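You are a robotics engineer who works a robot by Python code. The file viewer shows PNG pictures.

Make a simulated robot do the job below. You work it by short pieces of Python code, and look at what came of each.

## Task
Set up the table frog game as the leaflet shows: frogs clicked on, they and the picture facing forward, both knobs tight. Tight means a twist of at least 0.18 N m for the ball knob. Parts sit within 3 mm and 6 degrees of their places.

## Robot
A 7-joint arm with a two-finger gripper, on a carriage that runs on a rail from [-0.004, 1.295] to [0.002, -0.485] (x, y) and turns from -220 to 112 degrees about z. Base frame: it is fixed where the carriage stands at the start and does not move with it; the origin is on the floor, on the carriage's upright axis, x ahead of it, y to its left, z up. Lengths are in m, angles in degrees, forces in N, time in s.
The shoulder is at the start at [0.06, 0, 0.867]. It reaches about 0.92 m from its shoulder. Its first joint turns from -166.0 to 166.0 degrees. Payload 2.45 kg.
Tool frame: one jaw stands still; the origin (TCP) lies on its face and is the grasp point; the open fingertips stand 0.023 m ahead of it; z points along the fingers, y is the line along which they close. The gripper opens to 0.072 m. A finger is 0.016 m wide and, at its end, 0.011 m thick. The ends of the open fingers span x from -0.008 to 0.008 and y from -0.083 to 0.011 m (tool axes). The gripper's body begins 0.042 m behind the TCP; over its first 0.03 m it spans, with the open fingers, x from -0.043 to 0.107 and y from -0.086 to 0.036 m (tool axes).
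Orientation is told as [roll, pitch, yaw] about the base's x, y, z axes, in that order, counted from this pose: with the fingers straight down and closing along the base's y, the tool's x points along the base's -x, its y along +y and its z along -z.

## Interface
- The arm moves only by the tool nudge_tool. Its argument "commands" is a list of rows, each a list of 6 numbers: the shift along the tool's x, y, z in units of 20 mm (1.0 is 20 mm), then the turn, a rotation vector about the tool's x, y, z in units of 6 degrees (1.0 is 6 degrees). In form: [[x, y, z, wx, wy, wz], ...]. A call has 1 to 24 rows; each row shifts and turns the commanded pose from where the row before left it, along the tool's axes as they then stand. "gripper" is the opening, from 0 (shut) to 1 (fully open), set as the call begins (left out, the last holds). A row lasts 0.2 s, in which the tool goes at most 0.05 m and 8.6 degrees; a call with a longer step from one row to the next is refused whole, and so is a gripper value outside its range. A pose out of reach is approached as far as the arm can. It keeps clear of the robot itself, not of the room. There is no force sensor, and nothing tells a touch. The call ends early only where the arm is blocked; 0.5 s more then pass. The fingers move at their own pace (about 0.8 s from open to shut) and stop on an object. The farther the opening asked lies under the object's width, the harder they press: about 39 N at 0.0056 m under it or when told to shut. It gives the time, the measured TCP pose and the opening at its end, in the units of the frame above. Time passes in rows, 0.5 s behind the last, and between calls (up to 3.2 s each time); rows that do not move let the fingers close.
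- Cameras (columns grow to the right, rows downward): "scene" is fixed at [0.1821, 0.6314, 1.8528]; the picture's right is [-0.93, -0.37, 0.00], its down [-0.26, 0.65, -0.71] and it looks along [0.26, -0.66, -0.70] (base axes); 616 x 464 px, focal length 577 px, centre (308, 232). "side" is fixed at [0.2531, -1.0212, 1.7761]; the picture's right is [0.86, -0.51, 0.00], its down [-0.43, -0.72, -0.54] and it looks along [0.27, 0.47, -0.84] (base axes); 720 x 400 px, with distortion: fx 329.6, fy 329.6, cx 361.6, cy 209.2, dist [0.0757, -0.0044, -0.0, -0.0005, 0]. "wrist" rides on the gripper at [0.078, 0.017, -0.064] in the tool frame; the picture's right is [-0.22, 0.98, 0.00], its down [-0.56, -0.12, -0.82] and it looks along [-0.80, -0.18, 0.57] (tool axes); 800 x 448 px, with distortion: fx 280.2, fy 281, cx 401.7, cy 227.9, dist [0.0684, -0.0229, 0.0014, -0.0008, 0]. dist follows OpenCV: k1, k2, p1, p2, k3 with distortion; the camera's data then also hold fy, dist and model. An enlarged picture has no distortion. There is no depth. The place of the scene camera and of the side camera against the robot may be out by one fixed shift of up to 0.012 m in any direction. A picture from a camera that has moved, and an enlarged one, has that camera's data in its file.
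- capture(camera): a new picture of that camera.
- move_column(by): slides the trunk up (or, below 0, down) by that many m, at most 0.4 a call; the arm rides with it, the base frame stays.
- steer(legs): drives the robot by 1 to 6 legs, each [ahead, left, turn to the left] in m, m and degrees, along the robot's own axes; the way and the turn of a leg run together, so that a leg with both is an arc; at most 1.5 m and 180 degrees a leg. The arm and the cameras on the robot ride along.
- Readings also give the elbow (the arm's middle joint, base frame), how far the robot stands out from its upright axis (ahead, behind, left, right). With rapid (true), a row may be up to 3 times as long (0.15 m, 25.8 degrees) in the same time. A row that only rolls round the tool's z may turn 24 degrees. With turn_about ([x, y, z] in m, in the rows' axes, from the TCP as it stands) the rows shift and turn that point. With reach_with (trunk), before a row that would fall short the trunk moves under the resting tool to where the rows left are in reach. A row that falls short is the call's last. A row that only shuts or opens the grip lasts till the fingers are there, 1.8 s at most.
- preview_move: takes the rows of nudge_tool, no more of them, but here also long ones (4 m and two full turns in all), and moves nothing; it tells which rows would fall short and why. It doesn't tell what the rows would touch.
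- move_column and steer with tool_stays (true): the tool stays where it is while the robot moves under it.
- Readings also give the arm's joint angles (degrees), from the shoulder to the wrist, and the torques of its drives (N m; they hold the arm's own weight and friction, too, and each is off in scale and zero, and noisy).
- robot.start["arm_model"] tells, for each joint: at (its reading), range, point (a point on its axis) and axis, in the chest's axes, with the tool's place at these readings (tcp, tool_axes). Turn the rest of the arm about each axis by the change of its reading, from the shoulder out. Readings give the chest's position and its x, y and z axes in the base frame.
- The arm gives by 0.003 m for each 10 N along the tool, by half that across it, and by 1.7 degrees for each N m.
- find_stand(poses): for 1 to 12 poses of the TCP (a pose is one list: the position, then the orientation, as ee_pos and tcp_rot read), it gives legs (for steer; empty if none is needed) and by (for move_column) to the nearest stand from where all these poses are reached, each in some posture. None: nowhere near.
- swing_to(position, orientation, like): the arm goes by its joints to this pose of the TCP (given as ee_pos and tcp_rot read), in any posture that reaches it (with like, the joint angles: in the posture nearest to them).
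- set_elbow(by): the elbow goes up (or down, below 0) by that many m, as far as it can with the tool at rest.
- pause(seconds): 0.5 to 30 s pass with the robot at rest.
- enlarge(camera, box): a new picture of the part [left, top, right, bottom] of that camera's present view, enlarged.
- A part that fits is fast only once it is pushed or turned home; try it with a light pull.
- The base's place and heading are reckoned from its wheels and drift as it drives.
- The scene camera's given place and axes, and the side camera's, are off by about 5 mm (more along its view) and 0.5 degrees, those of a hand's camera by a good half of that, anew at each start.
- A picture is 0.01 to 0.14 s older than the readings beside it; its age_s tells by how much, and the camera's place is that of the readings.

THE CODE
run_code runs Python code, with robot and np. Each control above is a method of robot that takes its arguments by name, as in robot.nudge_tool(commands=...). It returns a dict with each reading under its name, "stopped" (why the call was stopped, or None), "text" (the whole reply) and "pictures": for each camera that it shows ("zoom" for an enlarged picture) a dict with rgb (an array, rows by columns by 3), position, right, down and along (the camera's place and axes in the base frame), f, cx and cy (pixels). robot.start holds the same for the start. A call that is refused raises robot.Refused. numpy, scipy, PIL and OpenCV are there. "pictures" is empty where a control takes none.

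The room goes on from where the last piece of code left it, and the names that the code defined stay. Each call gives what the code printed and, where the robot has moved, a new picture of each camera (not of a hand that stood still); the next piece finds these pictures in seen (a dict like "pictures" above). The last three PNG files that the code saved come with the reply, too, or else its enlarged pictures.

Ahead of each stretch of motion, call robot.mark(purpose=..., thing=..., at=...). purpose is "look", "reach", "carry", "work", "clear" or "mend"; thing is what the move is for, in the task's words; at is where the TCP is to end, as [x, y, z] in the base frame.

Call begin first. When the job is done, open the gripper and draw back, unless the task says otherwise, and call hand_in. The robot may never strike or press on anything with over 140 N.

Request:
begin()

```text
The code runs in /workdir/runs/start0.
clock: 0.0
ee_pos: [0.2546, -0.3334, 1.1005]
tcp_rot: [0.0, -0.1, 0.0]
grip_width: 0.0723
joint angles: [42.0, 3.3, -18.8, 91.5, -31.1, 103.0, -93.1]
joint torques: [-0.2, -13.28, -0.25, -8.12, -0.12, -0.11, -0.05]
elbow: [0.0957, -0.0507, 1.2749]
trunk travel left (down, up): [-0.35, 0.24]
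robot x, y, heading: [-0.0001, -0.0007, 0.2]
stands out: [0.316, 0.228, 1.506, 0.695]
chest position: [0.0004, 0.0, 0.8671]
chest axes: [[1.0, 0.0, 0.0], [0.0, 1.0, 0.0], [0.0, 0.0, 1.0]]
at 0 s; pictures: scene, wrist, side
```

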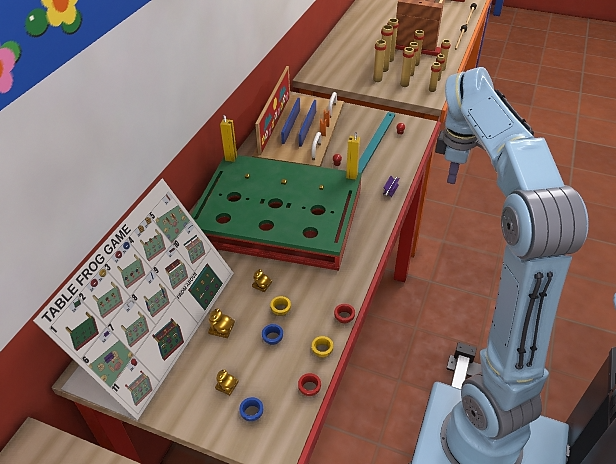

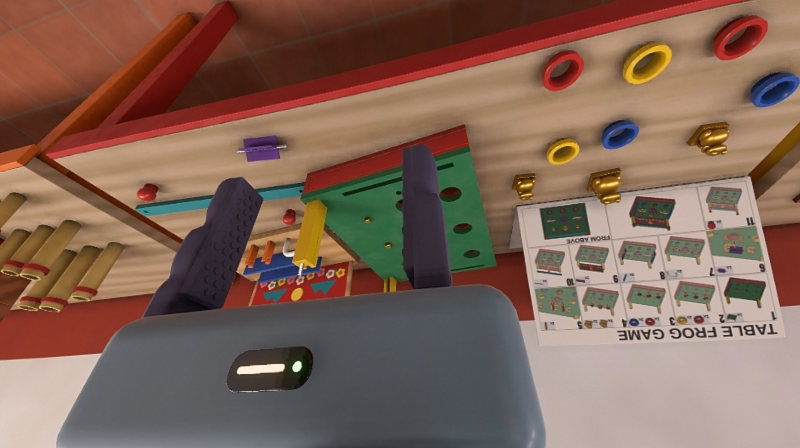

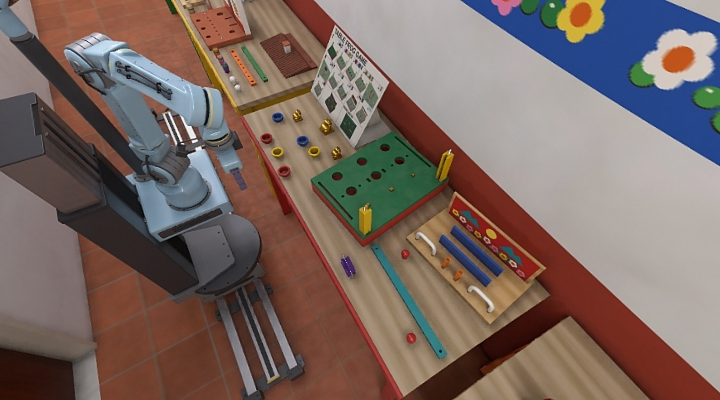

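```python
import json, os
from PIL import Image
print({k:v for k,v in robot.start.items() if k not in ('pictures',)})
print({c:{k:v for k,v in p.items() if k!='rgb'} for c,p in robot.start['pictures'].items()})
r=robot.enlarge(camera='scene', box=[30,170,240,425])
z=r['pictures']['zoom']; print(z['rgb'].shape, {k:v for k,v in z.items() if k!='rgb'})
r=robot.enlarge(camera='wrist', box=[500,165,800,355])
```

```text
{'stopped': None, 'text': 'clock: 0.0\nee_pos: [0.2546, -0.3334, 1.1005]\ntcp_rot: [0.0, -0.1, 0.0]\ngrip_width: 0.0723\njoint angles: [42.0, 3.3, -18.8, 91.5, -31.1, 103.0, -93.1]\njoint torques: [-0.2, -13.28, -0.25, -8.12, -0.12, -0.11, -0.05]\nelbow: [0.0957, -0.0507, 1.2749]\ntrunk travel left (down, up): [-0.35, 0.24]\nrobot x, y, heading: [-0.0001, -0.0007, 0.2]\nstands out: [0.316, 0.228, 1.506, 0.695]\nchest position: [0.0004, 0.0, 0.8671]\nchest axes: [[1.0, 0.0, 0.0], [0.0, 1.0, 0.0], [0.0, 0.0, 1.0]]', 'clock': 0.0, 'ee_pos': [0.2546, -0.3334, 1.1005], 'tcp_rot': [0.0, -0.1, 0.0], 'grip_width': 0.0723, 'joint angles': [42.0, 3.3, -18.8, 91.5, -31.1, 103.0, -93.1], 'joint torques': [-0.2, -13.28, -0.25, -8.12, -0.12, -0.11, -0.05], 'elbow': [0.0957, -0.0507, 1.2749], 'trunk travel left (down, up)': [-0.35, 0.24], 'robot x, y, heading': [-0.0001, -0.0007, 0.2], 'stands out': [0.316, 0.228, 1.506, 0.695], 'chest position': [0.0004, 0.0, 0.8671], 'chest axes': [[1.0, 0.0, 0.0], [0.0, 1.0, 0.0], [0.0, 0.0, 1.0]], 'arm_model': {'at': [42.05, 3.35, -18.83, 91.54, -31.06, 102.95, -93.06], 'range': [[-164.0, 164.0], [-84.0, 118.0], [-147.0, 147.0], [2.0, 147.0], [-164.0, 164.0], [-164.0, 164.0], [-172.0, 172.0]], 'point': [[0.06, 0.0, -0.1684], [0.06, 0.0, 0.0], [0.0653, -0.0048, 0.1216], [0.0962, -0.0493, 0.4031], [0.1486, -0.142, 0.4327], [0.2553, -0.334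, 0.4146], [0.2553, -0.334, 0.3446]], 'axis': [[0.0, 0.0, -1.0], [0.6698, 0.7426, 0.0], [0.0434, -0.0391, 0.9983], [0.8732, 0.4871, -0.0188], [0.4841, -0.8711, -0.0821], [0.8647, -0.0465, -0.5002], [0.0, 0.0, -1.0]], 'slides': [False, False, False, False, False, False, False], 'tcp': [0.2553, -0.334, 0.233], 'tool_axes': [[-1.0, 0.0002, 0.0], [0.0002, 1.0, 0.0], [0.0, 0.0, -1.0]]}}
{'scene': {'position': array([0.1821, 0.6314, 1.8528]), 'right': array([-0.9304, -0.3666,  0.    ]), 'down': array([-0.2579,  0.6544, -0.7108]), 'along': array([ 0.2606, -0.6613, -0.7034]), 'f': 577.1, 'cx': 308.0, 'cy': 232.0, 'age_s': 0.037}, 'wrist': {'position': array([ 0.1776, -0.3159,  1.1644]), 'right': array([2.181e-01, 9.759e-01, 3.000e-04]), 'down': array([ 0.5596, -0.1253,  0.8192]), 'along': array([ 0.7995, -0.1785, -0.5735]), 'f': 280.2, 'cx': 401.7, 'cy': 227.9, 'fy': 281.0, 'dist': array([ 0.0684, -0.0229,  0.0014, -0.0008,  0.    ]), 'model': 'radial', 'age_s': 0.044}, 'side': {'position': array([ 0.2531, -1.0212,  1.7761]), 'right': array([ 0.8622, -0.5066,  0.    ]), 'down': array([-0.4259, -0.7249, -0.5414]), 'along': array([ 0.2743,  0.4667, -0.8408]), 'f': 329.6, 'cx': 361.6, 'cy': 209.2, 'fy': 329.6, 'dist': array([ 0.0757, -0.0044, -0.    , -0.0005,  0.    ]), 'model': 'radial', 'age_s': 0.038}}
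(464, 616, 3) {'position': array([0.1821, 0.6314, 1.8528]), 'right': array([-0.9304, -0.3666,  0.    ]), 'down': array([-0.2579,  0.6544, -0.7108]), 'along': array([ 0.2606, -0.6613, -0.7034]), 'f': 1050.0, 'cx': 560.4, 'cy': 112.8, 'age_s': 0.037}
at 0 s; pictures: 002_zoom.png, 003_zoom.png
```

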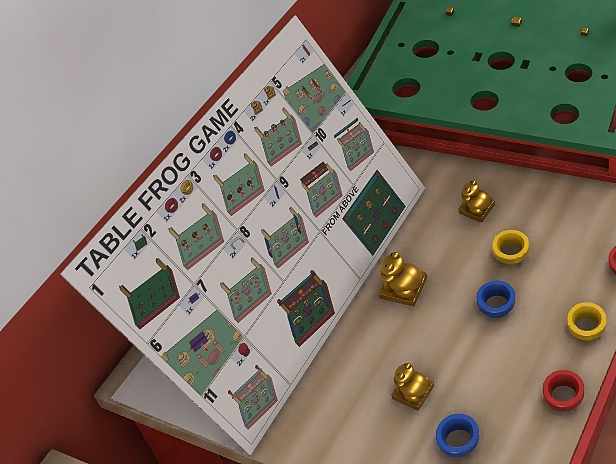

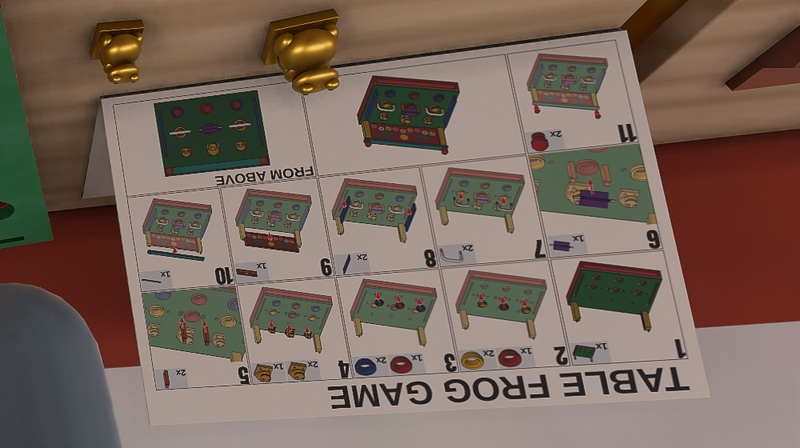

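```python
import cv2
def zoom(cam, box, name=None, rot=False):
    r=robot.enlarge(camera=cam, box=list(box))
    z=r['pictures']['zoom']
    if name:
        im=z['rgb']
        if rot: im=im[::-1,::-1]
        Image.fromarray(np.ascontiguousarray(im)).save(name)
    return z
z1=zoom('wrist',[670,255,795,340],'a1.png',True)
z2=zoom('wrist',[600,255,725,340],'a2.png',True)
z3=zoom('wrist',[525,255,650,340],'a3.png',True)
print(z1['rgb'].shape, z1['f'])
```

```text
(448, 800, 3) 1541.9
at 0 s; pictures: a1.png, a2.png, a3.png
```

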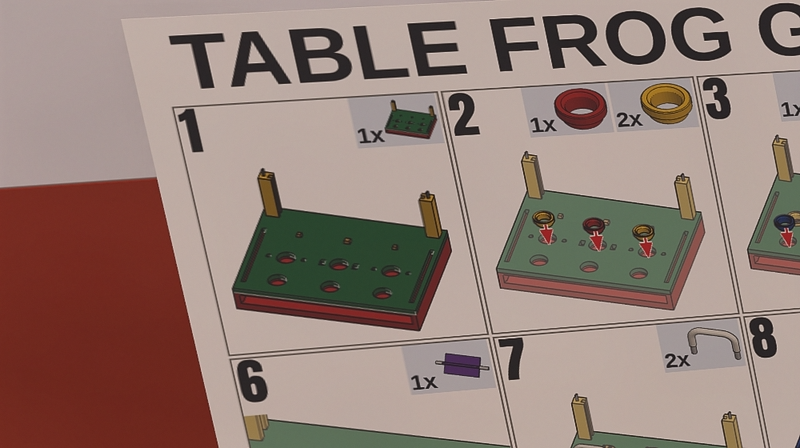

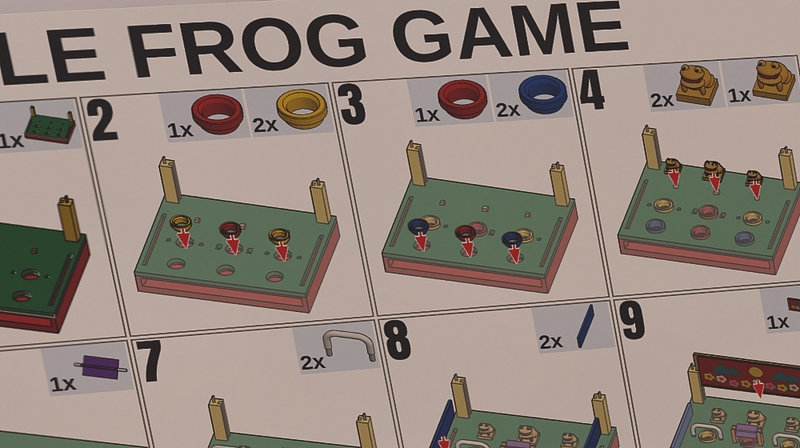

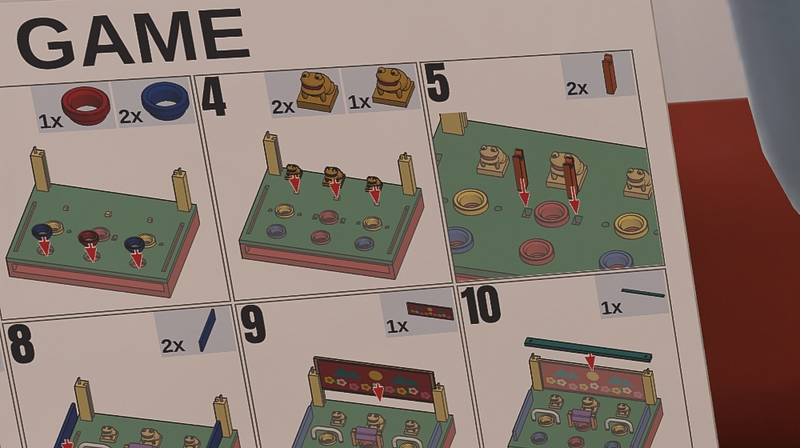

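```python
z1=zoom('wrist',[660,180,785,270],'a1.png',True)
z2=zoom('wrist',[590,185,715,275],'a2.png',True)
z3=zoom('wrist',[515,195,640,280],'a3.png',True)
```

```text
at 0 s; pictures: a1.png, a2.png, a3.png
```

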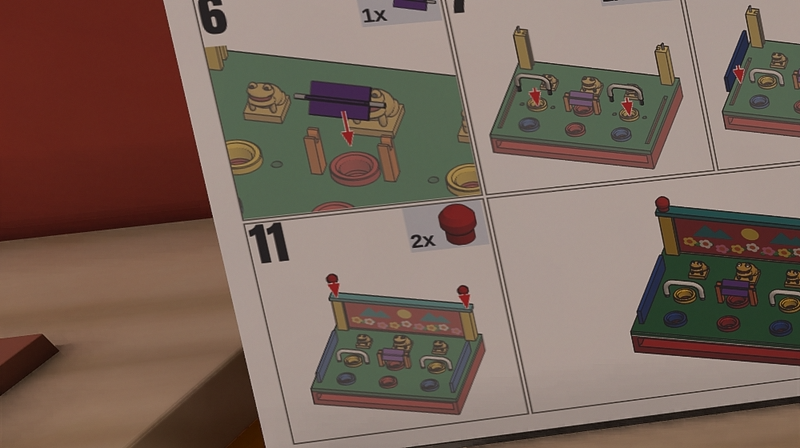

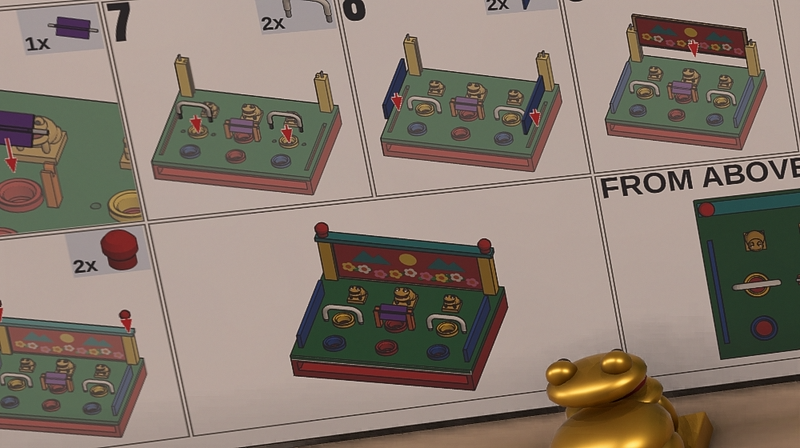

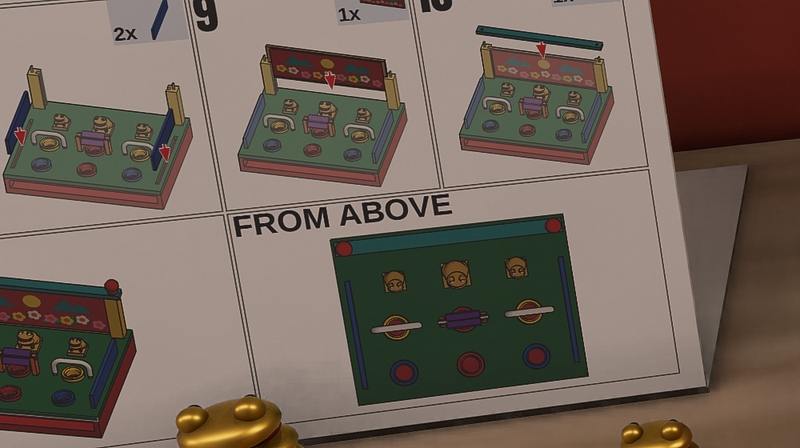

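```python
z1=zoom('scene',[180,110,380,280],'a1.png')
z2=zoom('scene',[240,55,420,200],'a2.png')
z3=zoom('scene',[190,255,380,435],'a3.png')
```

```text
at 0 s; pictures: a1.png, a2.png, a3.png
```

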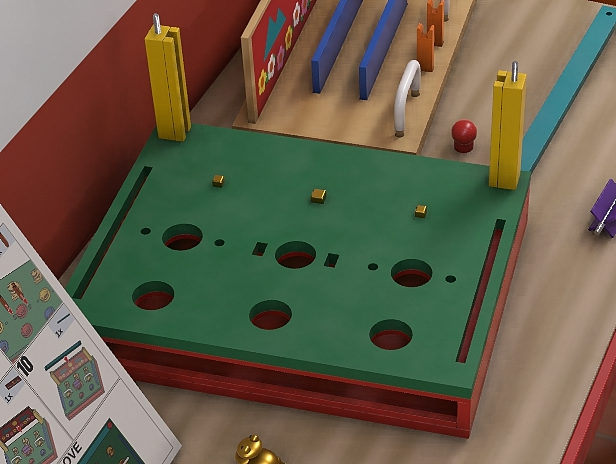

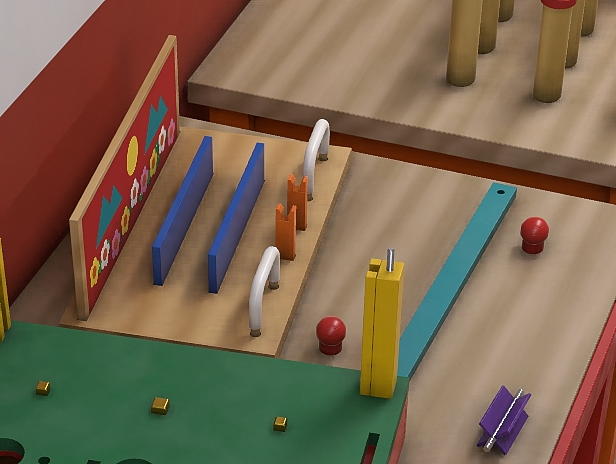

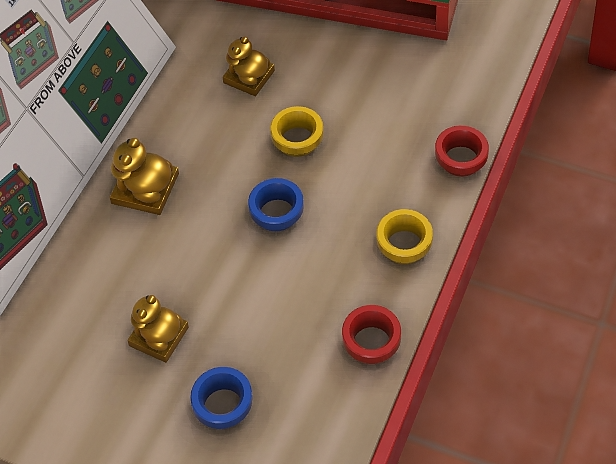

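```python
z1=zoom('side',[290,125,480,250],'a1.png')
z2=zoom('side',[385,185,565,325],'a2.png')
z3=zoom('side',[240,95,380,190],'a3.png')
```

```text
at 0 s; pictures: a1.png, a2.png, a3.png
```

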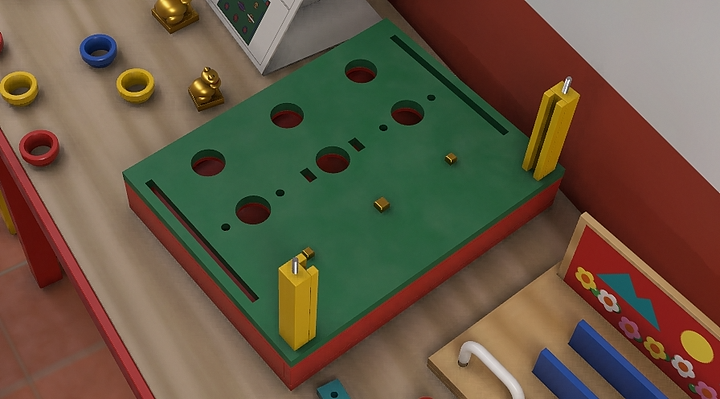

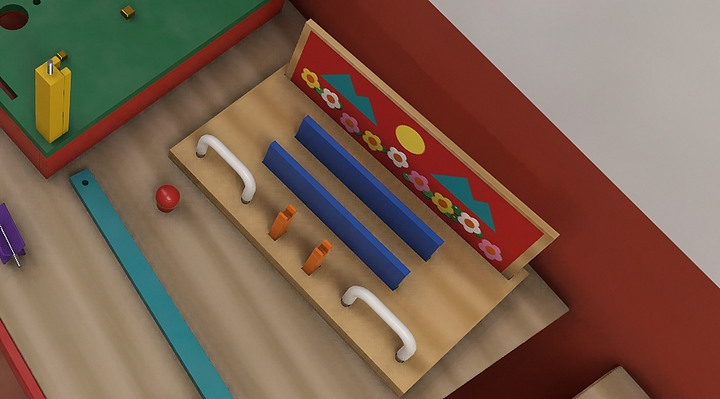

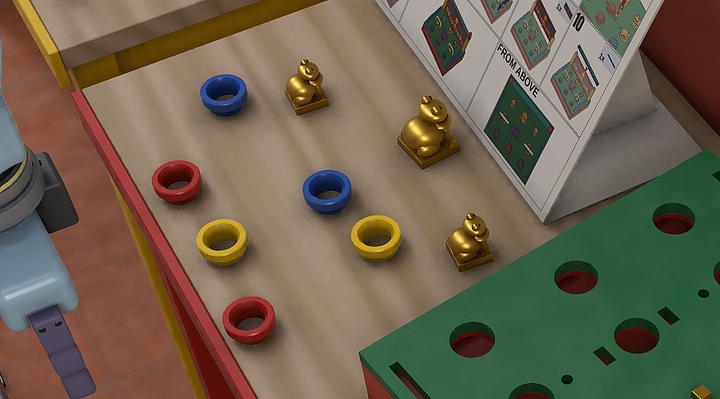

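```python
import time, datetime, pickle
from scipy.spatial.transform import Rotation as Rot
from scipy.optimize import least_squares
np.set_printoptions(precision=4, suppress=True, linewidth=150)
def camR(c): # columns right, down, along
    M=np.stack([c['right'],c['down'],c['along']],1).astype(float)
    U,_,Vt=np.linalg.svd(M); return U@Vt
def Kof(c): return np.array([[c['f'],0,c['cx']],[0,c.get('fy',c['f']),c['cy']],[0,0,1.]])
def norm_pts(c,uv):
    uv=np.asarray(uv,float).reshape(-1,2)
    if 'dist' in c and c['dist'] is not None:
        return cv2.undistortPointsIter(uv.reshape(-1,1,2),Kof(c),np.asarray(c['dist'],float),None,None,(3,50,1e-10)).reshape(-1,2)
    return np.stack([(uv[:,0]-c['cx'])/c['f'],(uv[:,1]-c['cy'])/c.get('fy',c['f'])],1)
def ray(c,uv):
    n=norm_pts(c,uv); d=np.c_[n,np.ones(len(n))]@camR(c).T
    return d/np.linalg.norm(d,axis=1,keepdims=True)
def proj(c,P):
    P=np.asarray(P,float).reshape(-1,3); q=(P-c['position'])@camR(c)
    x=q[:,0]/q[:,2]; y=q[:,1]/q[:,2]
    if 'dist' in c and c['dist'] is not None:
        k1,k2,p1,p2,k3=c['dist']; r2=x*x+y*y; s=1+k1*r2+k2*r2**2+k3*r2**3
        x,y=x*s+2*p1*x*y+p2*(r2+2*x*x), y*s+p1*(r2+2*y*y)+2*p2*x*y
    return np.stack([c['f']*x+c['cx'],c.get('fy',c['f'])*y+c['cy']],1)
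def onz(c,uv,z):
    d=ray(c,uv); t=(z-c['position'][2])/d[:,2]; return c['position']+d*t[:,None]
def tri(obs):
    A=np.zeros((3,3));b=np.zeros(3);L=[]
    for c,uv in obs:
        d=ray(c,uv)[0]; M=np.eye(3)-np.outer(d,d); A+=M; b+=M@c['position']; L.append((M,c['position']))
    P=np.linalg.solve(A,b); return P,[round(float(np.linalg.norm(M@(P-p)))*1000,1) for M,p in L]
t=time.time()
z=zoom('scene',[200,180,302.67,257.33]); print({k:v for k,v in z.items() if k!='rgb'}, z['rgb'].shape, time.time()-t)
z=zoom('side',[300,130,420,196.67]); print({k:v for k,v in z.items() if k!='rgb'}, z['rgb'].shape, time.time()-t)
z=zoom('wrist',[500,30,633.33,104.67]); print({k:v for k,v in z.items() if k!='rgb'}, z['rgb'].shape, time.time()-t)
print(os.listdir('.'))
```

```text
{'position': array([0.1821, 0.6314, 1.8528]), 'right': array([-0.9304, -0.3666,  0.    ]), 'down': array([-0.2579,  0.6544, -0.7108]), 'along': array([ 0.2606, -0.6613, -0.7034]), 'f': 3461.2, 'cx': 647.8, 'cy': 312.1, 'age_s': 0.037} (464, 616, 3) 1.1243996620178223
{'position': array([ 0.2531, -1.0212,  1.7761]), 'right': array([ 0.8622, -0.5066,  0.    ]), 'down': array([-0.4259, -0.7249, -0.5414]), 'along': array([ 0.2743,  0.4667, -0.8408]), 'f': 1977.9, 'cx': 369.2, 'cy': 473.4, 'age_s': 0.038} (399, 720, 3) 2.195113182067871
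{'position': array([ 0.1776, -0.3159,  1.1644]), 'right': array([0.2181, 0.9759, 0.0003]), 'down': array([ 0.5596, -0.1253,  0.8192]), 'along': array([ 0.7995, -0.1785, -0.5735]), 'f': 1714.0, 'cx': -575.3, 'cy': 1173.6, 'age_s': 0.044} (448, 800, 3) 3.351653575897217
['a1.png', 'now.json', '.link', 'a3.png', 'a2.png', '.new', '.mark', '.shown', 'printed.txt', 'pics']
at 0 s; pictures: 016_zoom.png, 017_zoom.png, 018_zoom.png
```

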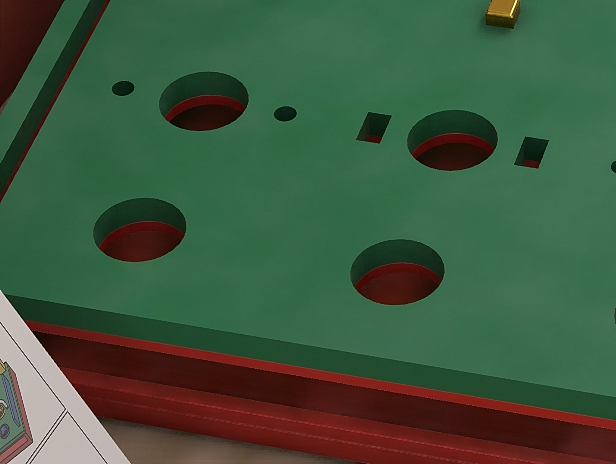

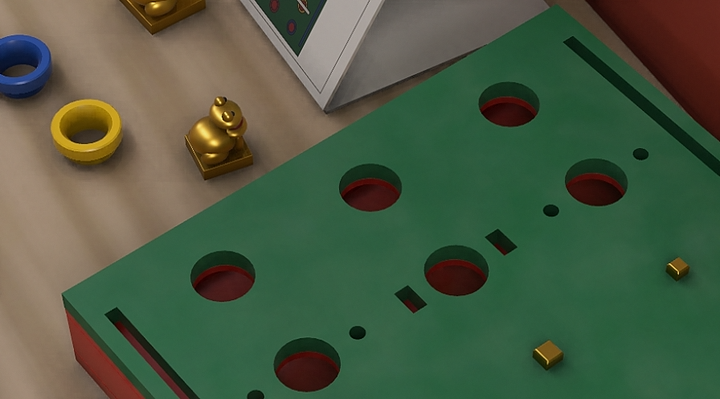

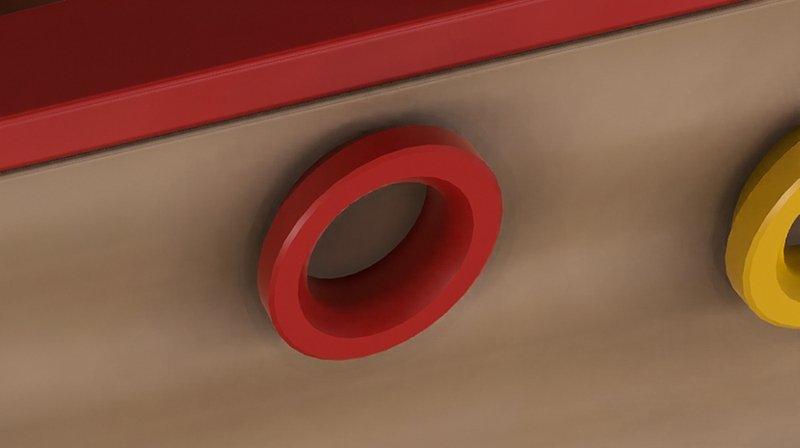

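```python
SIZE={'scene':(616,464),'side':(720,400),'wrist':(800,448)}
def mosaic(cam, box, s=6.0, base=None):
    """stitch enlargements over box (orig px) into one undistorted virtual camera"""
    W,H=SIZE[cam]; tw,th=W/s,H/s
    l,t,r,b=box
    nx=max(1,int(np.ceil((r-l-tw)/(tw*0.88)))+1) if r-l>tw else 1
    ny=max(1,int(np.ceil((b-t-th)/(th*0.85)))+1) if b-t>th else 1
    xs=np.linspace(l,r-tw,nx) if nx>1 else [np.clip((l+r-tw)/2,0,W-tw)]
    ys=np.linspace(t,b-th,ny) if ny>1 else [np.clip((t+b-th)/2,0,H-th)]
    tiles=[zoom(cam,[float(x),float(y),float(x+tw),float(y+th)]) for y in ys for x in xs]
    if len(tiles)==1: return tiles[0]
    f=float(np.median([z['f'] for z in tiles]))
    ex=[((0-z['cx'])/z['f'],(z['rgb'].shape[1]-z['cx'])/z['f'],(0-z['cy'])/z['f'],(z['rgb'].shape[0]-z['cy'])/z['f']) for z in tiles]
    ex=np.array(ex); x0,x1,y0,y1=ex[:,0].min(),ex[:,1].max(),ex[:,2].min(),ex[:,3].max()
    cx,cy=round(-x0*f),round(-y0*f); w,h=int((x1-x0)*f),int((y1-y0)*f)
    acc=np.zeros((h,w,3),np.float32); ws=np.zeros((h,w),np.float32)
    for z in tiles:
        k=f/z['f']
        # pixel centres at +0.5 convention handled by keeping same convention for both
        M=np.array([[k,0,cx-k*z['cx']+0.5*(k-1)],[0,k,cy-k*z['cy']+0.5*(k-1)]])
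        hh,ww=z['rgb'].shape[:2]
        wy=np.minimum(np.arange(hh)+0.5,hh-np.arange(hh)-0.5); wx=np.minimum(np.arange(ww)+0.5,ww-np.arange(ww)-0.5)
        wt=(np.minimum(wy[:,None],wx[None,:])**2).astype(np.float32)
        im=cv2.warpAffine(z['rgb'].astype(np.float32),M,(w,h),flags=cv2.INTER_CUBIC,borderMode=cv2.BORDER_REPLICATE)
        wv=cv2.warpAffine(wt,M,(w,h))
        acc+=im*wv[...,None]; ws+=wv
    out={k:tiles[0][k] for k in ('position','right','down','along')}
    out.update(f=f,cx=float(cx),cy=float(cy),rgb=np.clip(acc/np.maximum(ws,1e-6)[...,None],0,255).astype(np.uint8))
    return out
t=time.time()
SC0=mosaic('scene',[120,55,450,464])
SD0=mosaic('side',[235,85,565,400])
WR0=mosaic('wrist',[100,5,800,330])
print(time.time()-t,SC0['rgb'].shape,SD0['rgb'].shape,WR0['rgb'].shape)
pickle.dump((SC0,SD0,WR0),open('m0.pkl','wb'))
def save(im,name,maxw=1400):
    im=np.ascontiguousarray(im)
    if max(im.shape[:2])>maxw:
        k=maxw/max(im.shape[:2]); im=cv2.resize(im,None,fx=k,fy=k,interpolation=cv2.INTER_AREA)
    Image.fromarray(im).save(name)
save(SC0['rgb'],'a1.png');save(SD0['rgb'],'a2.png');save(WR0['rgb'],'a3.png')
```

```text
144.036288022995 (2453, 1979, 3) (1862, 1962, 3) (1953, 4164, 3)
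at 0 s; pictures: a1.png, a2.png, a3.png
```

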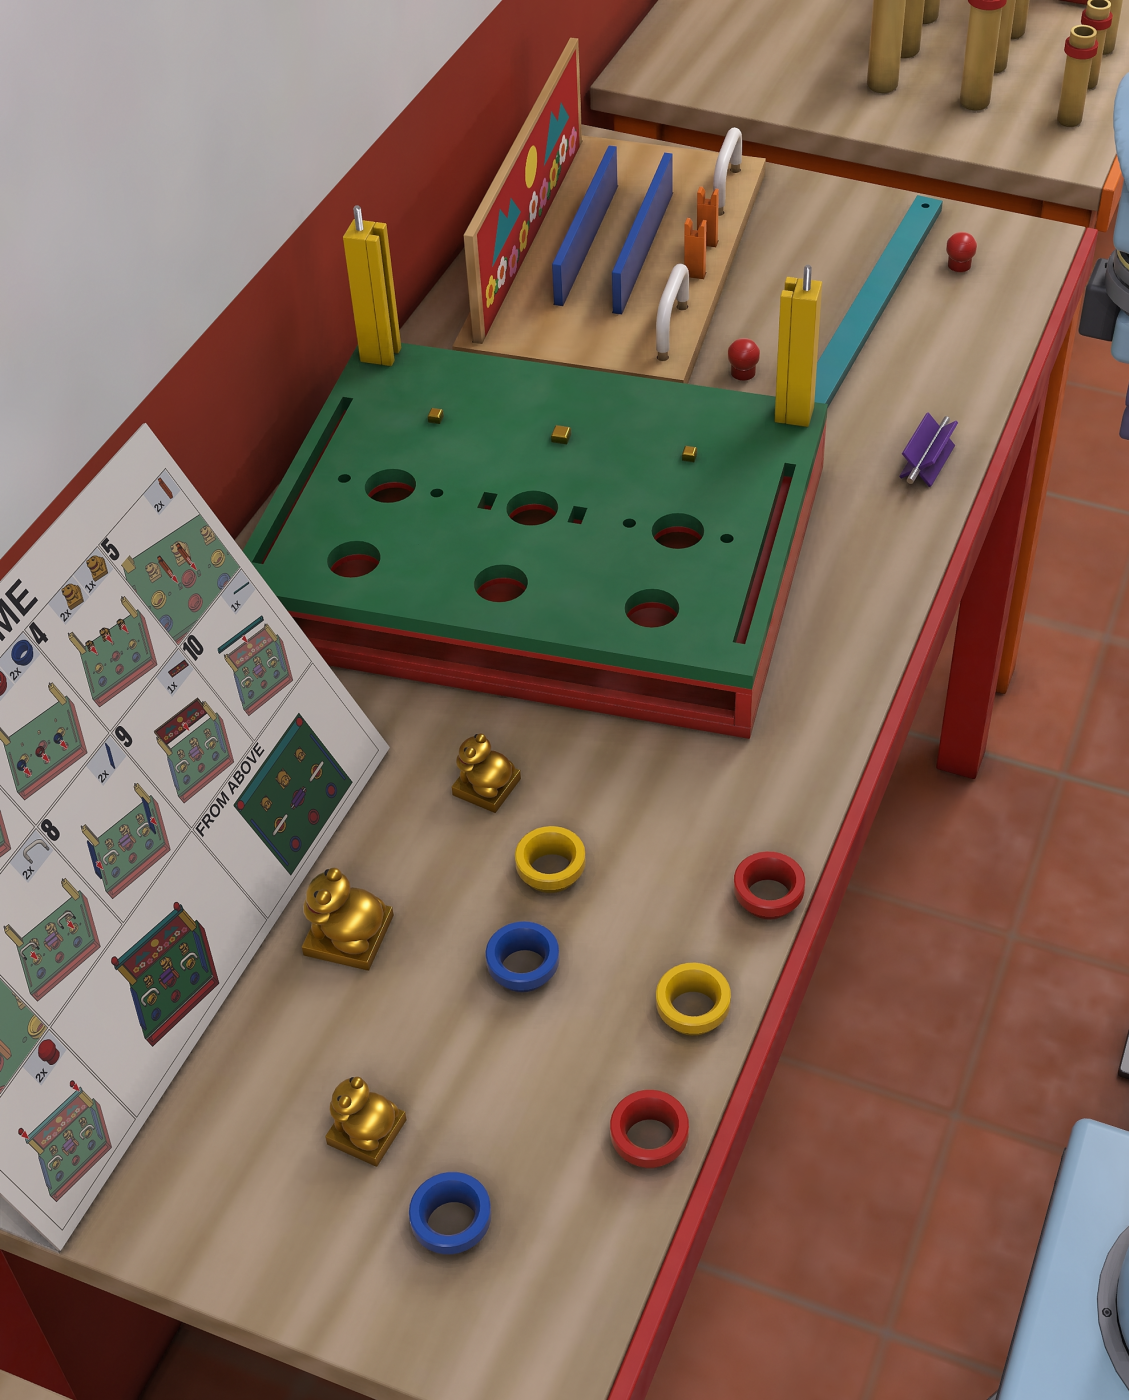

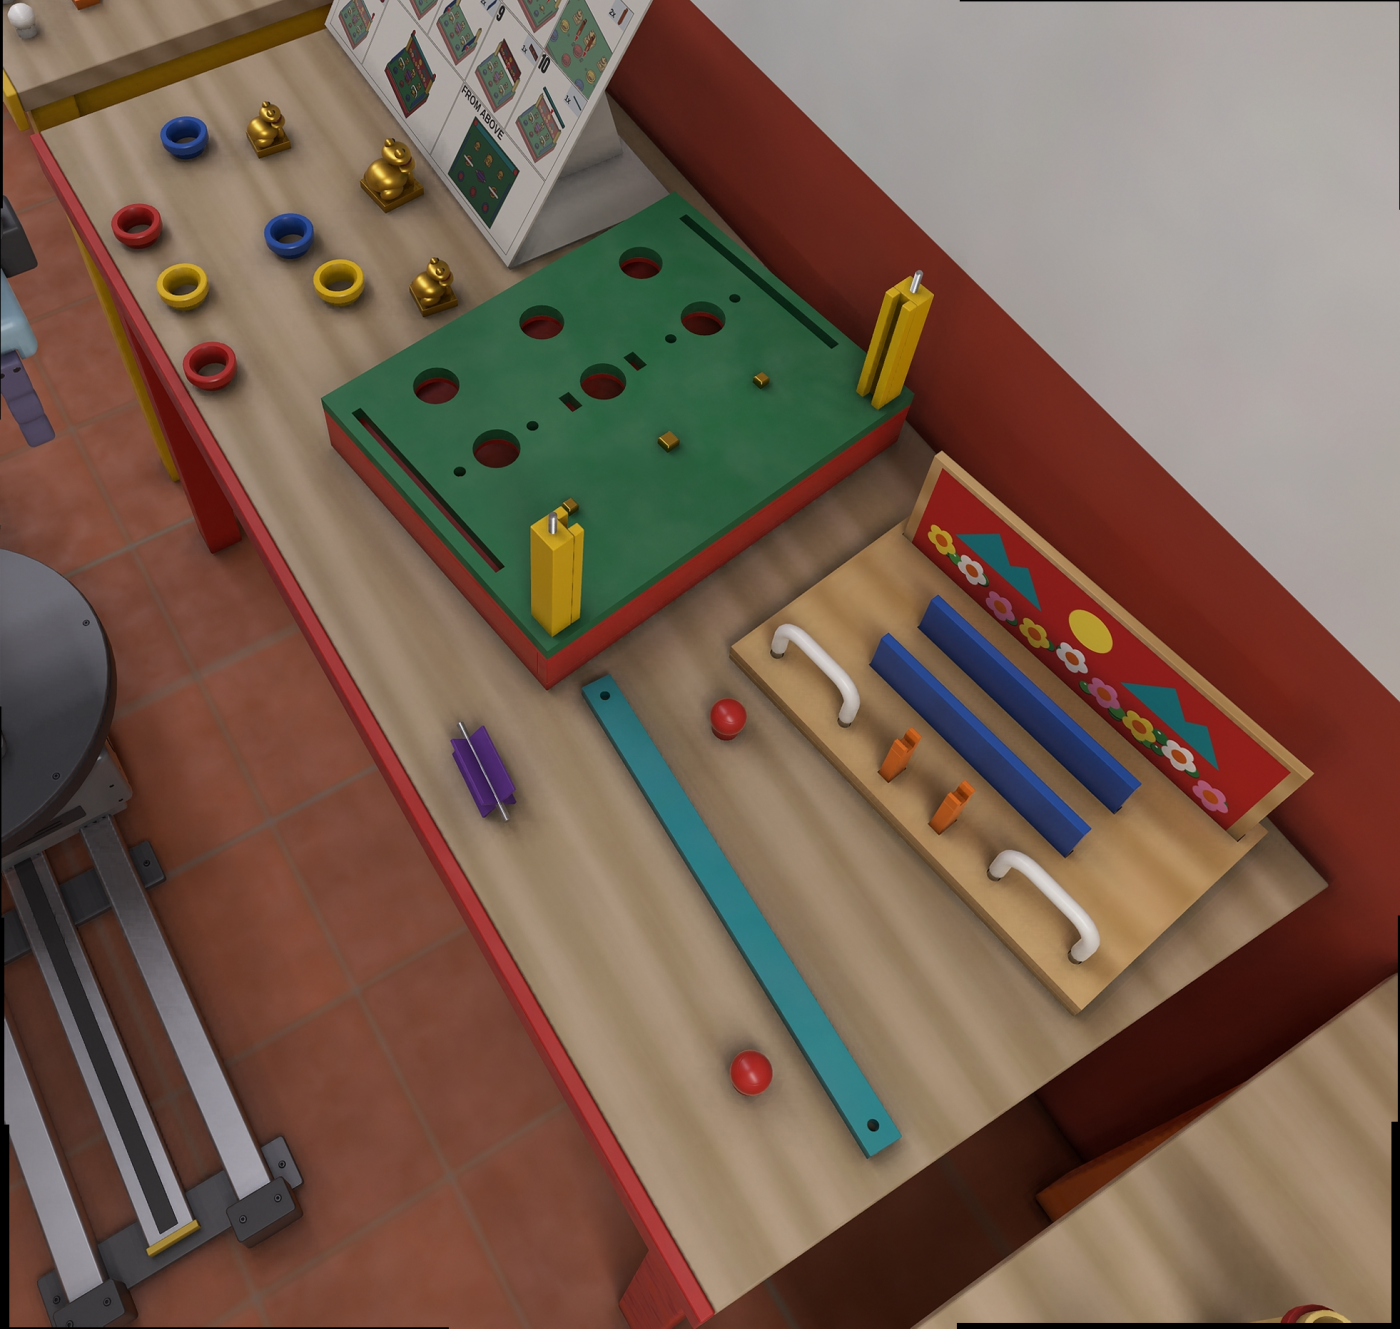

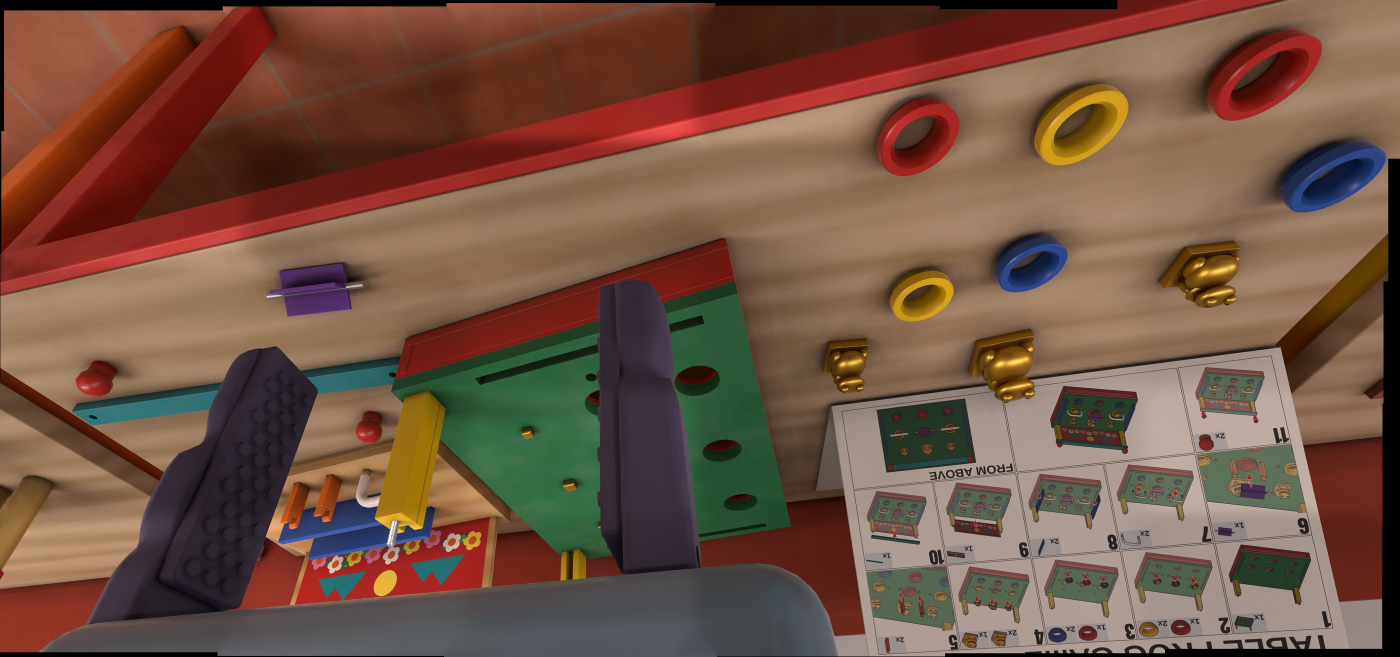

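```python
ks,kd,kw=2453/1400,1962/1400,4164/1400
F={
'hFL':((353,558),(640,262),(740,502)),
'hFM':((501,582),(541,322),(721,450)),
'hFR':((652,607),(436,385),(697,380)),
'hBL':((390,485),(703,318),None),
'hBM':((532,507),(603,381),None),
'hBR':((678,530),(496,448),None),
'cFR':((753,678),(321,400),(737,292)),
'cBR':((827,403),(548,653),(391,392)),
'cFRbot':((749,738),(330,444),(724,239)),
'studL':((358,208),(919,272),None),
'studR':((808,268),(553,515),(391,545)),
'pegL':((435,412),(762,377),None),
'pegM':((561,431),(669,438),(569,487)),
'pegR':((690,451),(571,503),(527,434)),
'ringR1':((769,877),(209,360),(920,140)),
'ringY1':((693,990),(182,281),(1083,127)),
'ringR2':((650,1121),(136,221),(1266,78)),
'ringY2':((550,851),(338,277),(923,298)),
'ringB1':((522,949),(289,231),(1033,267)),
'ringB2':((450,1207),(184,132),(1335,181)),
'barhole':((925,205),(873,1125),(93,417)),
'knob1':((961,247),(751,1073),(94,382)),
'knob2':((743,354),(728,717),(369,431)),
'axle1':((911,481),(460,724),(361,285)),
'axle2':((947,417),(507,820),(268,295)),
}
for k,(a,b,c) in F.items():
    o=[(SC0,np.array(a)*ks),(SD0,np.array(b)*kd)]
    s='%-8s %s %s'%(k,*tri(o))
    if c: s+='  3cam %s %s'%tri(o+[(WR0,np.array(c)*kw)])
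    print(s)
```

```text
hFL      [ 0.7831 -0.2966  0.8312] [0.2, 0.2]  3cam [ 0.7826 -0.29    0.8316] [4.9, 5.8, 8.7]
hFM      [ 0.6689 -0.3133  0.8319] [0.4, 0.4]  3cam [ 0.6686 -0.3066  0.8325] [4.8, 6.0, 8.6]
hFR      [ 0.5553 -0.3294  0.8326] [1.2, 1.2]  3cam [ 0.5553 -0.3222  0.8336] [5.1, 6.5, 8.9]
hBL      [ 0.7946 -0.3811  0.8317] [0.2, 0.2]
hBM      [ 0.6807 -0.3974  0.8328] [0.3, 0.3]
hBR      [ 0.5666 -0.4133  0.8338] [1.0, 1.0]
cFR      [ 0.4643 -0.292   0.8294] [1.8, 1.8]  3cam [ 0.4648 -0.2855  0.8323] [4.4, 6.8, 8.5]
cBR      [ 0.5067 -0.5991  0.8359] [0.6, 0.6]  3cam [ 0.5105 -0.5905  0.8328] [9.3, 6.6, 13.4]
cFRbot   [ 0.4644 -0.2913  0.7657] [1.6, 1.6]  3cam [ 0.4651 -0.2859  0.7685] [4.1, 5.9, 7.7]
studL    [ 0.8796 -0.5245  0.9774] [1.0, 1.0]
studR    [ 0.524  -0.5753  0.9797] [0.6, 0.6]  3cam [ 0.5276 -0.5665  0.9761] [9.4, 5.9, 12.3]
pegL     [ 0.7961 -0.4665  0.84  ] [0.2, 0.2]
pegM     [ 0.692  -0.481   0.8411] [0.5, 0.5]  3cam [ 0.6934 -0.4734  0.8396] [6.9, 5.9, 10.3]
pegR     [ 0.5883 -0.4956  0.8415] [1.5, 1.5]  3cam [ 0.5901 -0.4876  0.8397] [7.6, 6.0, 10.8]
ringR1   [ 0.4067 -0.1636  0.7828] [2.4, 2.4]  3cam [ 0.4068 -0.1595  0.7861] [3.5, 5.4, 5.9]
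ringY1   [ 0.423  -0.0606  0.7813] [2.4, 2.4]  3cam [ 0.4227 -0.0578  0.7843] [2.8, 4.6, 4.4]
ringR2   [0.4149 0.037  0.7793] [2.6, 2.6]  3cam [0.4149 0.0386 0.7824] [3.4, 3.8, 3.6]
ringY2   [ 0.5529 -0.1306  0.7815] [1.5, 1.5]  3cam [ 0.5517 -0.1262  0.7837] [2.6, 5.3, 6.0]
ringB1   [ 0.5386 -0.0507  0.7793] [1.7, 1.7]  3cam [ 0.5375 -0.0472  0.7824] [2.2, 5.2, 5.4]
ringB2   [0.5046 0.1325 0.7772] [2.6, 2.6]  3cam [0.5042 0.1338 0.7804] [3.1, 3.8, 3.3]
barhole  [ 0.527  -0.9836  0.7862] [0.5, 0.5]  3cam [ 0.5342 -0.9797  0.7765] [12.4, 5.2, 16.1]
knob1    [ 0.4747 -0.9173  0.7933] [0.9, 0.9]  3cam [ 0.4811 -0.9129  0.7843] [12.0, 4.7, 15.3]
knob2    [ 0.6109 -0.6947  0.7883] [0.1, 0.1]  3cam [ 0.6153 -0.6869  0.7841] [9.6, 6.4, 13.9]
axle1    [ 0.4303 -0.5933  0.7815] [2.3, 2.3]  3cam [ 0.4341 -0.5862  0.7793] [9.0, 5.5, 12.2]
axle2    [ 0.4232 -0.68    0.7852] [1.6, 1.6]  3cam [ 0.4276 -0.6726  0.7793] [11.0, 5.2, 14.2]
at 0 s; pictures: none, as the robot has not moved
```

```python
AM=robot.start['arm_model']
R0=np.diag([-1.,1,-1])
def rpy2R(o): return Rot.from_euler('xyz',o,degrees=True).as_matrix()@R0
def R2rpy(R): return Rot.from_matrix(R@R0.T).as_euler('xyz',degrees=True)
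Pj=np.array(AM['point']);Aj=np.array(AM['axis']);Aj/=np.linalg.norm(Aj,axis=1,keepdims=True);Q0=np.array(AM['at']);QR=np.array(AM['range'])
def fk(q,pts=False):
    R=np.eye(3);t=np.zeros(3);out=[]
    for i in range(7):
        out.append(R@Pj[i]+t)
        Ri=Rot.from_rotvec(Aj[i]*np.radians(q[i]-Q0[i])).as_matrix()
        t=R@(Pj[i]-Ri@Pj[i])+t; R=R@Ri
    p=R@np.array(AM['tcp'])+t; Rt=R@np.array(AM['tool_axes']).T
    return (p,Rt,np.array(out)) if pts else (p,Rt)
for e in [2,5,10,15,20,30,40,60]:
    q=Q0.copy();q[3]=e; p,Rt,J=fk(q,True); print(e,np.linalg.norm(J[5]-J[1]))
for x in [0.75,0.78,0.79,0.80,0.82,0.85,0.88]:
    r=robot.find_stand(poses=[[x,-0.4,0.87,0,0,0]]); print(x,r['text'])
```

```text
2 0.7312301607809173
5 0.7326566405900049
10 0.7339317487077993
15 0.73382696337314
20 0.7323424914238063
30 0.7252489308577059
40 0.7127071162329245
60 0.6717187869027444
0.75 legs: [[0.001, -0.2967, 0.0]]
by: 0.2
0.78 legs: None
by: None
0.79 legs: None
by: None
0.8 legs: None
by: None
0.82 legs: None
by: None
0.85 legs: None
by: None
0.88 legs: None
by: None
at 0 s; pictures: scene, wrist, side
```

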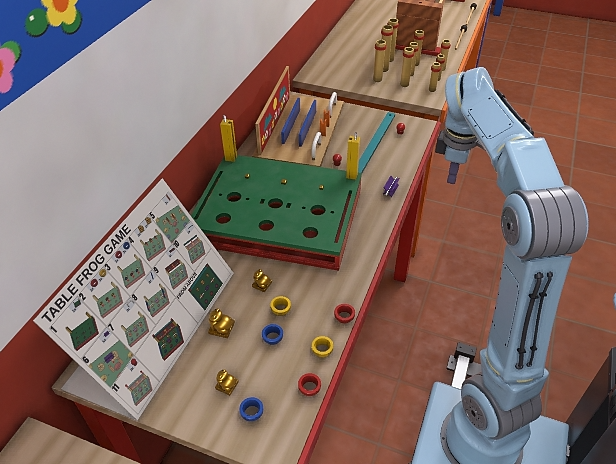

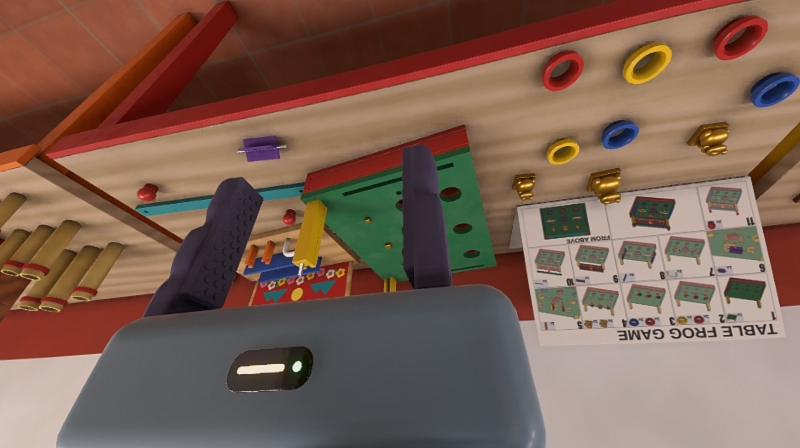

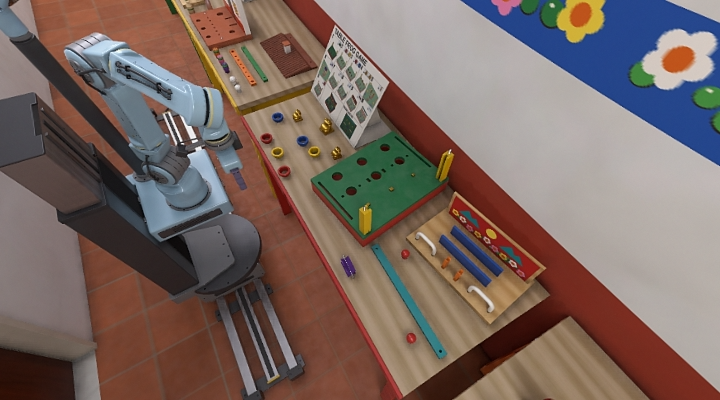

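```python
def Rz(a): 
    a=np.radians(a); return np.array([[np.cos(a),-np.sin(a),0],[np.sin(a),np.cos(a),0],[0,0,1]])
def ortho(c,origin,ex,ey,xr,yr,res=0.0004,grid=0.01,lab=5,gain=1.0):
    """image of the plane origin+u*ex+v*ey ; u to the right, v upward"""
    us=np.arange(xr[0],xr[1],res); vs=np.arange(yr[1],yr[0],-res)
    U,V=np.meshgrid(us,vs); P=np.asarray(origin)+U[...,None]*np.asarray(ex)+V[...,None]*np.asarray(ey)
    uv=proj(c,P.reshape(-1,3)).reshape(U.shape+(2,)).astype(np.float32)-0.5
    im=cv2.remap(c['rgb'],uv[...,0],uv[...,1],cv2.INTER_CUBIC)
    if gain!=1: im=(255*(im/255.)**(1/gain)).astype(np.uint8)
    im=np.ascontiguousarray(im)
    if grid:
        ov=im.copy()
        for k in range(int(np.ceil(xr[0]/grid)),int(xr[1]/grid)+1):
            x=int(round((k*grid-xr[0])/res))
            cv2.line(ov,(x,0),(x,im.shape[0] if k%lab==0 else 8),(255,255,255),1)
            if k%lab==0: cv2.putText(im,'%g'%round(k*grid*1000,1),(x+2,20),0,0.4,(255,255,255),1);cv2.putText(ov,'%g'%round(k*grid*1000,1),(x+2,20),0,0.4,(255,255,255),1)
        for k in range(int(np.ceil(yr[0]/grid)),int(yr[1]/grid)+1):
            y=int(round((yr[1]-k*grid)/res))
            cv2.line(ov,(0,y),(im.shape[1] if k%lab==0 else 8,y),(255,255,255),1)
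            if k%lab==0: cv2.putText(im,'%g'%round(k*grid*1000,1),(10,y-2),0,0.4,(255,255,255),1);cv2.putText(ov,'%g'%round(k*grid*1000,1),(10,y-2),0,0.4,(255,255,255),1)
        im=cv2.addWeighted(im,0.65,ov,0.35,0)
    return im
Rb=Rz(8.1); Ob=np.array([0.6807,-0.3974,0.8328])
save(ortho(SC0,Ob,Rb[:,0],Rb[:,1],(-0.22,0.22),(-0.2,0.15),0.00035,gain=1.3),'a1.png')
save(ortho(SD0,Ob,Rb[:,0],Rb[:,1],(-0.22,0.22),(-0.2,0.15),0.00035,gain=1.3),'a2.png')
F2={
'rackA':((455,346),(905,520)),
'rackB':((686,378),(731,647)),
'rackC':((765,158),(1079,1005)),
'picTop1':((470,235),(941,455)),
'picTop2':((574,40),(1306,773)),
'wall1a':((557,269),(938,598)),
'wall1b':((613,147),(1135,788)),
'wall2a':((617,277),(888,636)),
'wall2b':((668,154),(1085,832)),
'arch1a':((662,357),(778,653)),
'arch1b':((682,306),(845,721)),
'arch2b':((736,168),(1076,957)),
'bar1':((941,201),(872,1155)),
'tableC':((1090,228),(717,1310)),
'leafletTop':((146,423),None),
'leafletFoot':((389,748),(509,265)),
}
for k,(a,b) in F2.items():
    if b: print('%-8s %s %s'%(k,*tri([(SC0,np.array(a)*ks),(SD0,np.array(b)*kd)])))
```

```text
rackA    [ 0.85   -0.6172  0.7817] [4.8, 4.8]
rackB    [ 0.6468 -0.6459  0.7875] [0.8, 0.8]
rackC    [ 0.6933 -0.9939  0.7938] [0.5, 0.5]
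picTop1  [ 0.8381 -0.6314  0.8957] [0.4, 0.4]
picTop2  [ 0.8796 -0.9593  0.9008] [1.9, 1.9]
wall1a   [ 0.7939 -0.7062  0.8248] [1.5, 1.5]
wall1b   [ 0.816  -0.9008  0.8308] [2.0, 2.0]
wall2a   [ 0.7391 -0.7134  0.8257] [1.7, 1.7]
wall2b   [ 0.7622 -0.9077  0.8316] [1.7, 1.7]
arch1a   [ 0.6772 -0.6682  0.7854] [0.2, 0.2]
arch1b   [ 0.6864 -0.7425  0.7874] [0.1, 0.1]
arch2b   [ 0.7145 -0.9683  0.7925] [0.6, 0.6]
bar1     [ 0.5151 -0.9977  0.7851] [0.8, 0.8]
tableC   [ 0.3762 -1.0198  0.7757] [4.6, 4.6]
leafletFoot [ 0.7062 -0.1863  0.7656] [2.1, 2.1]
at 0 s; pictures: a1.png, a2.png
```

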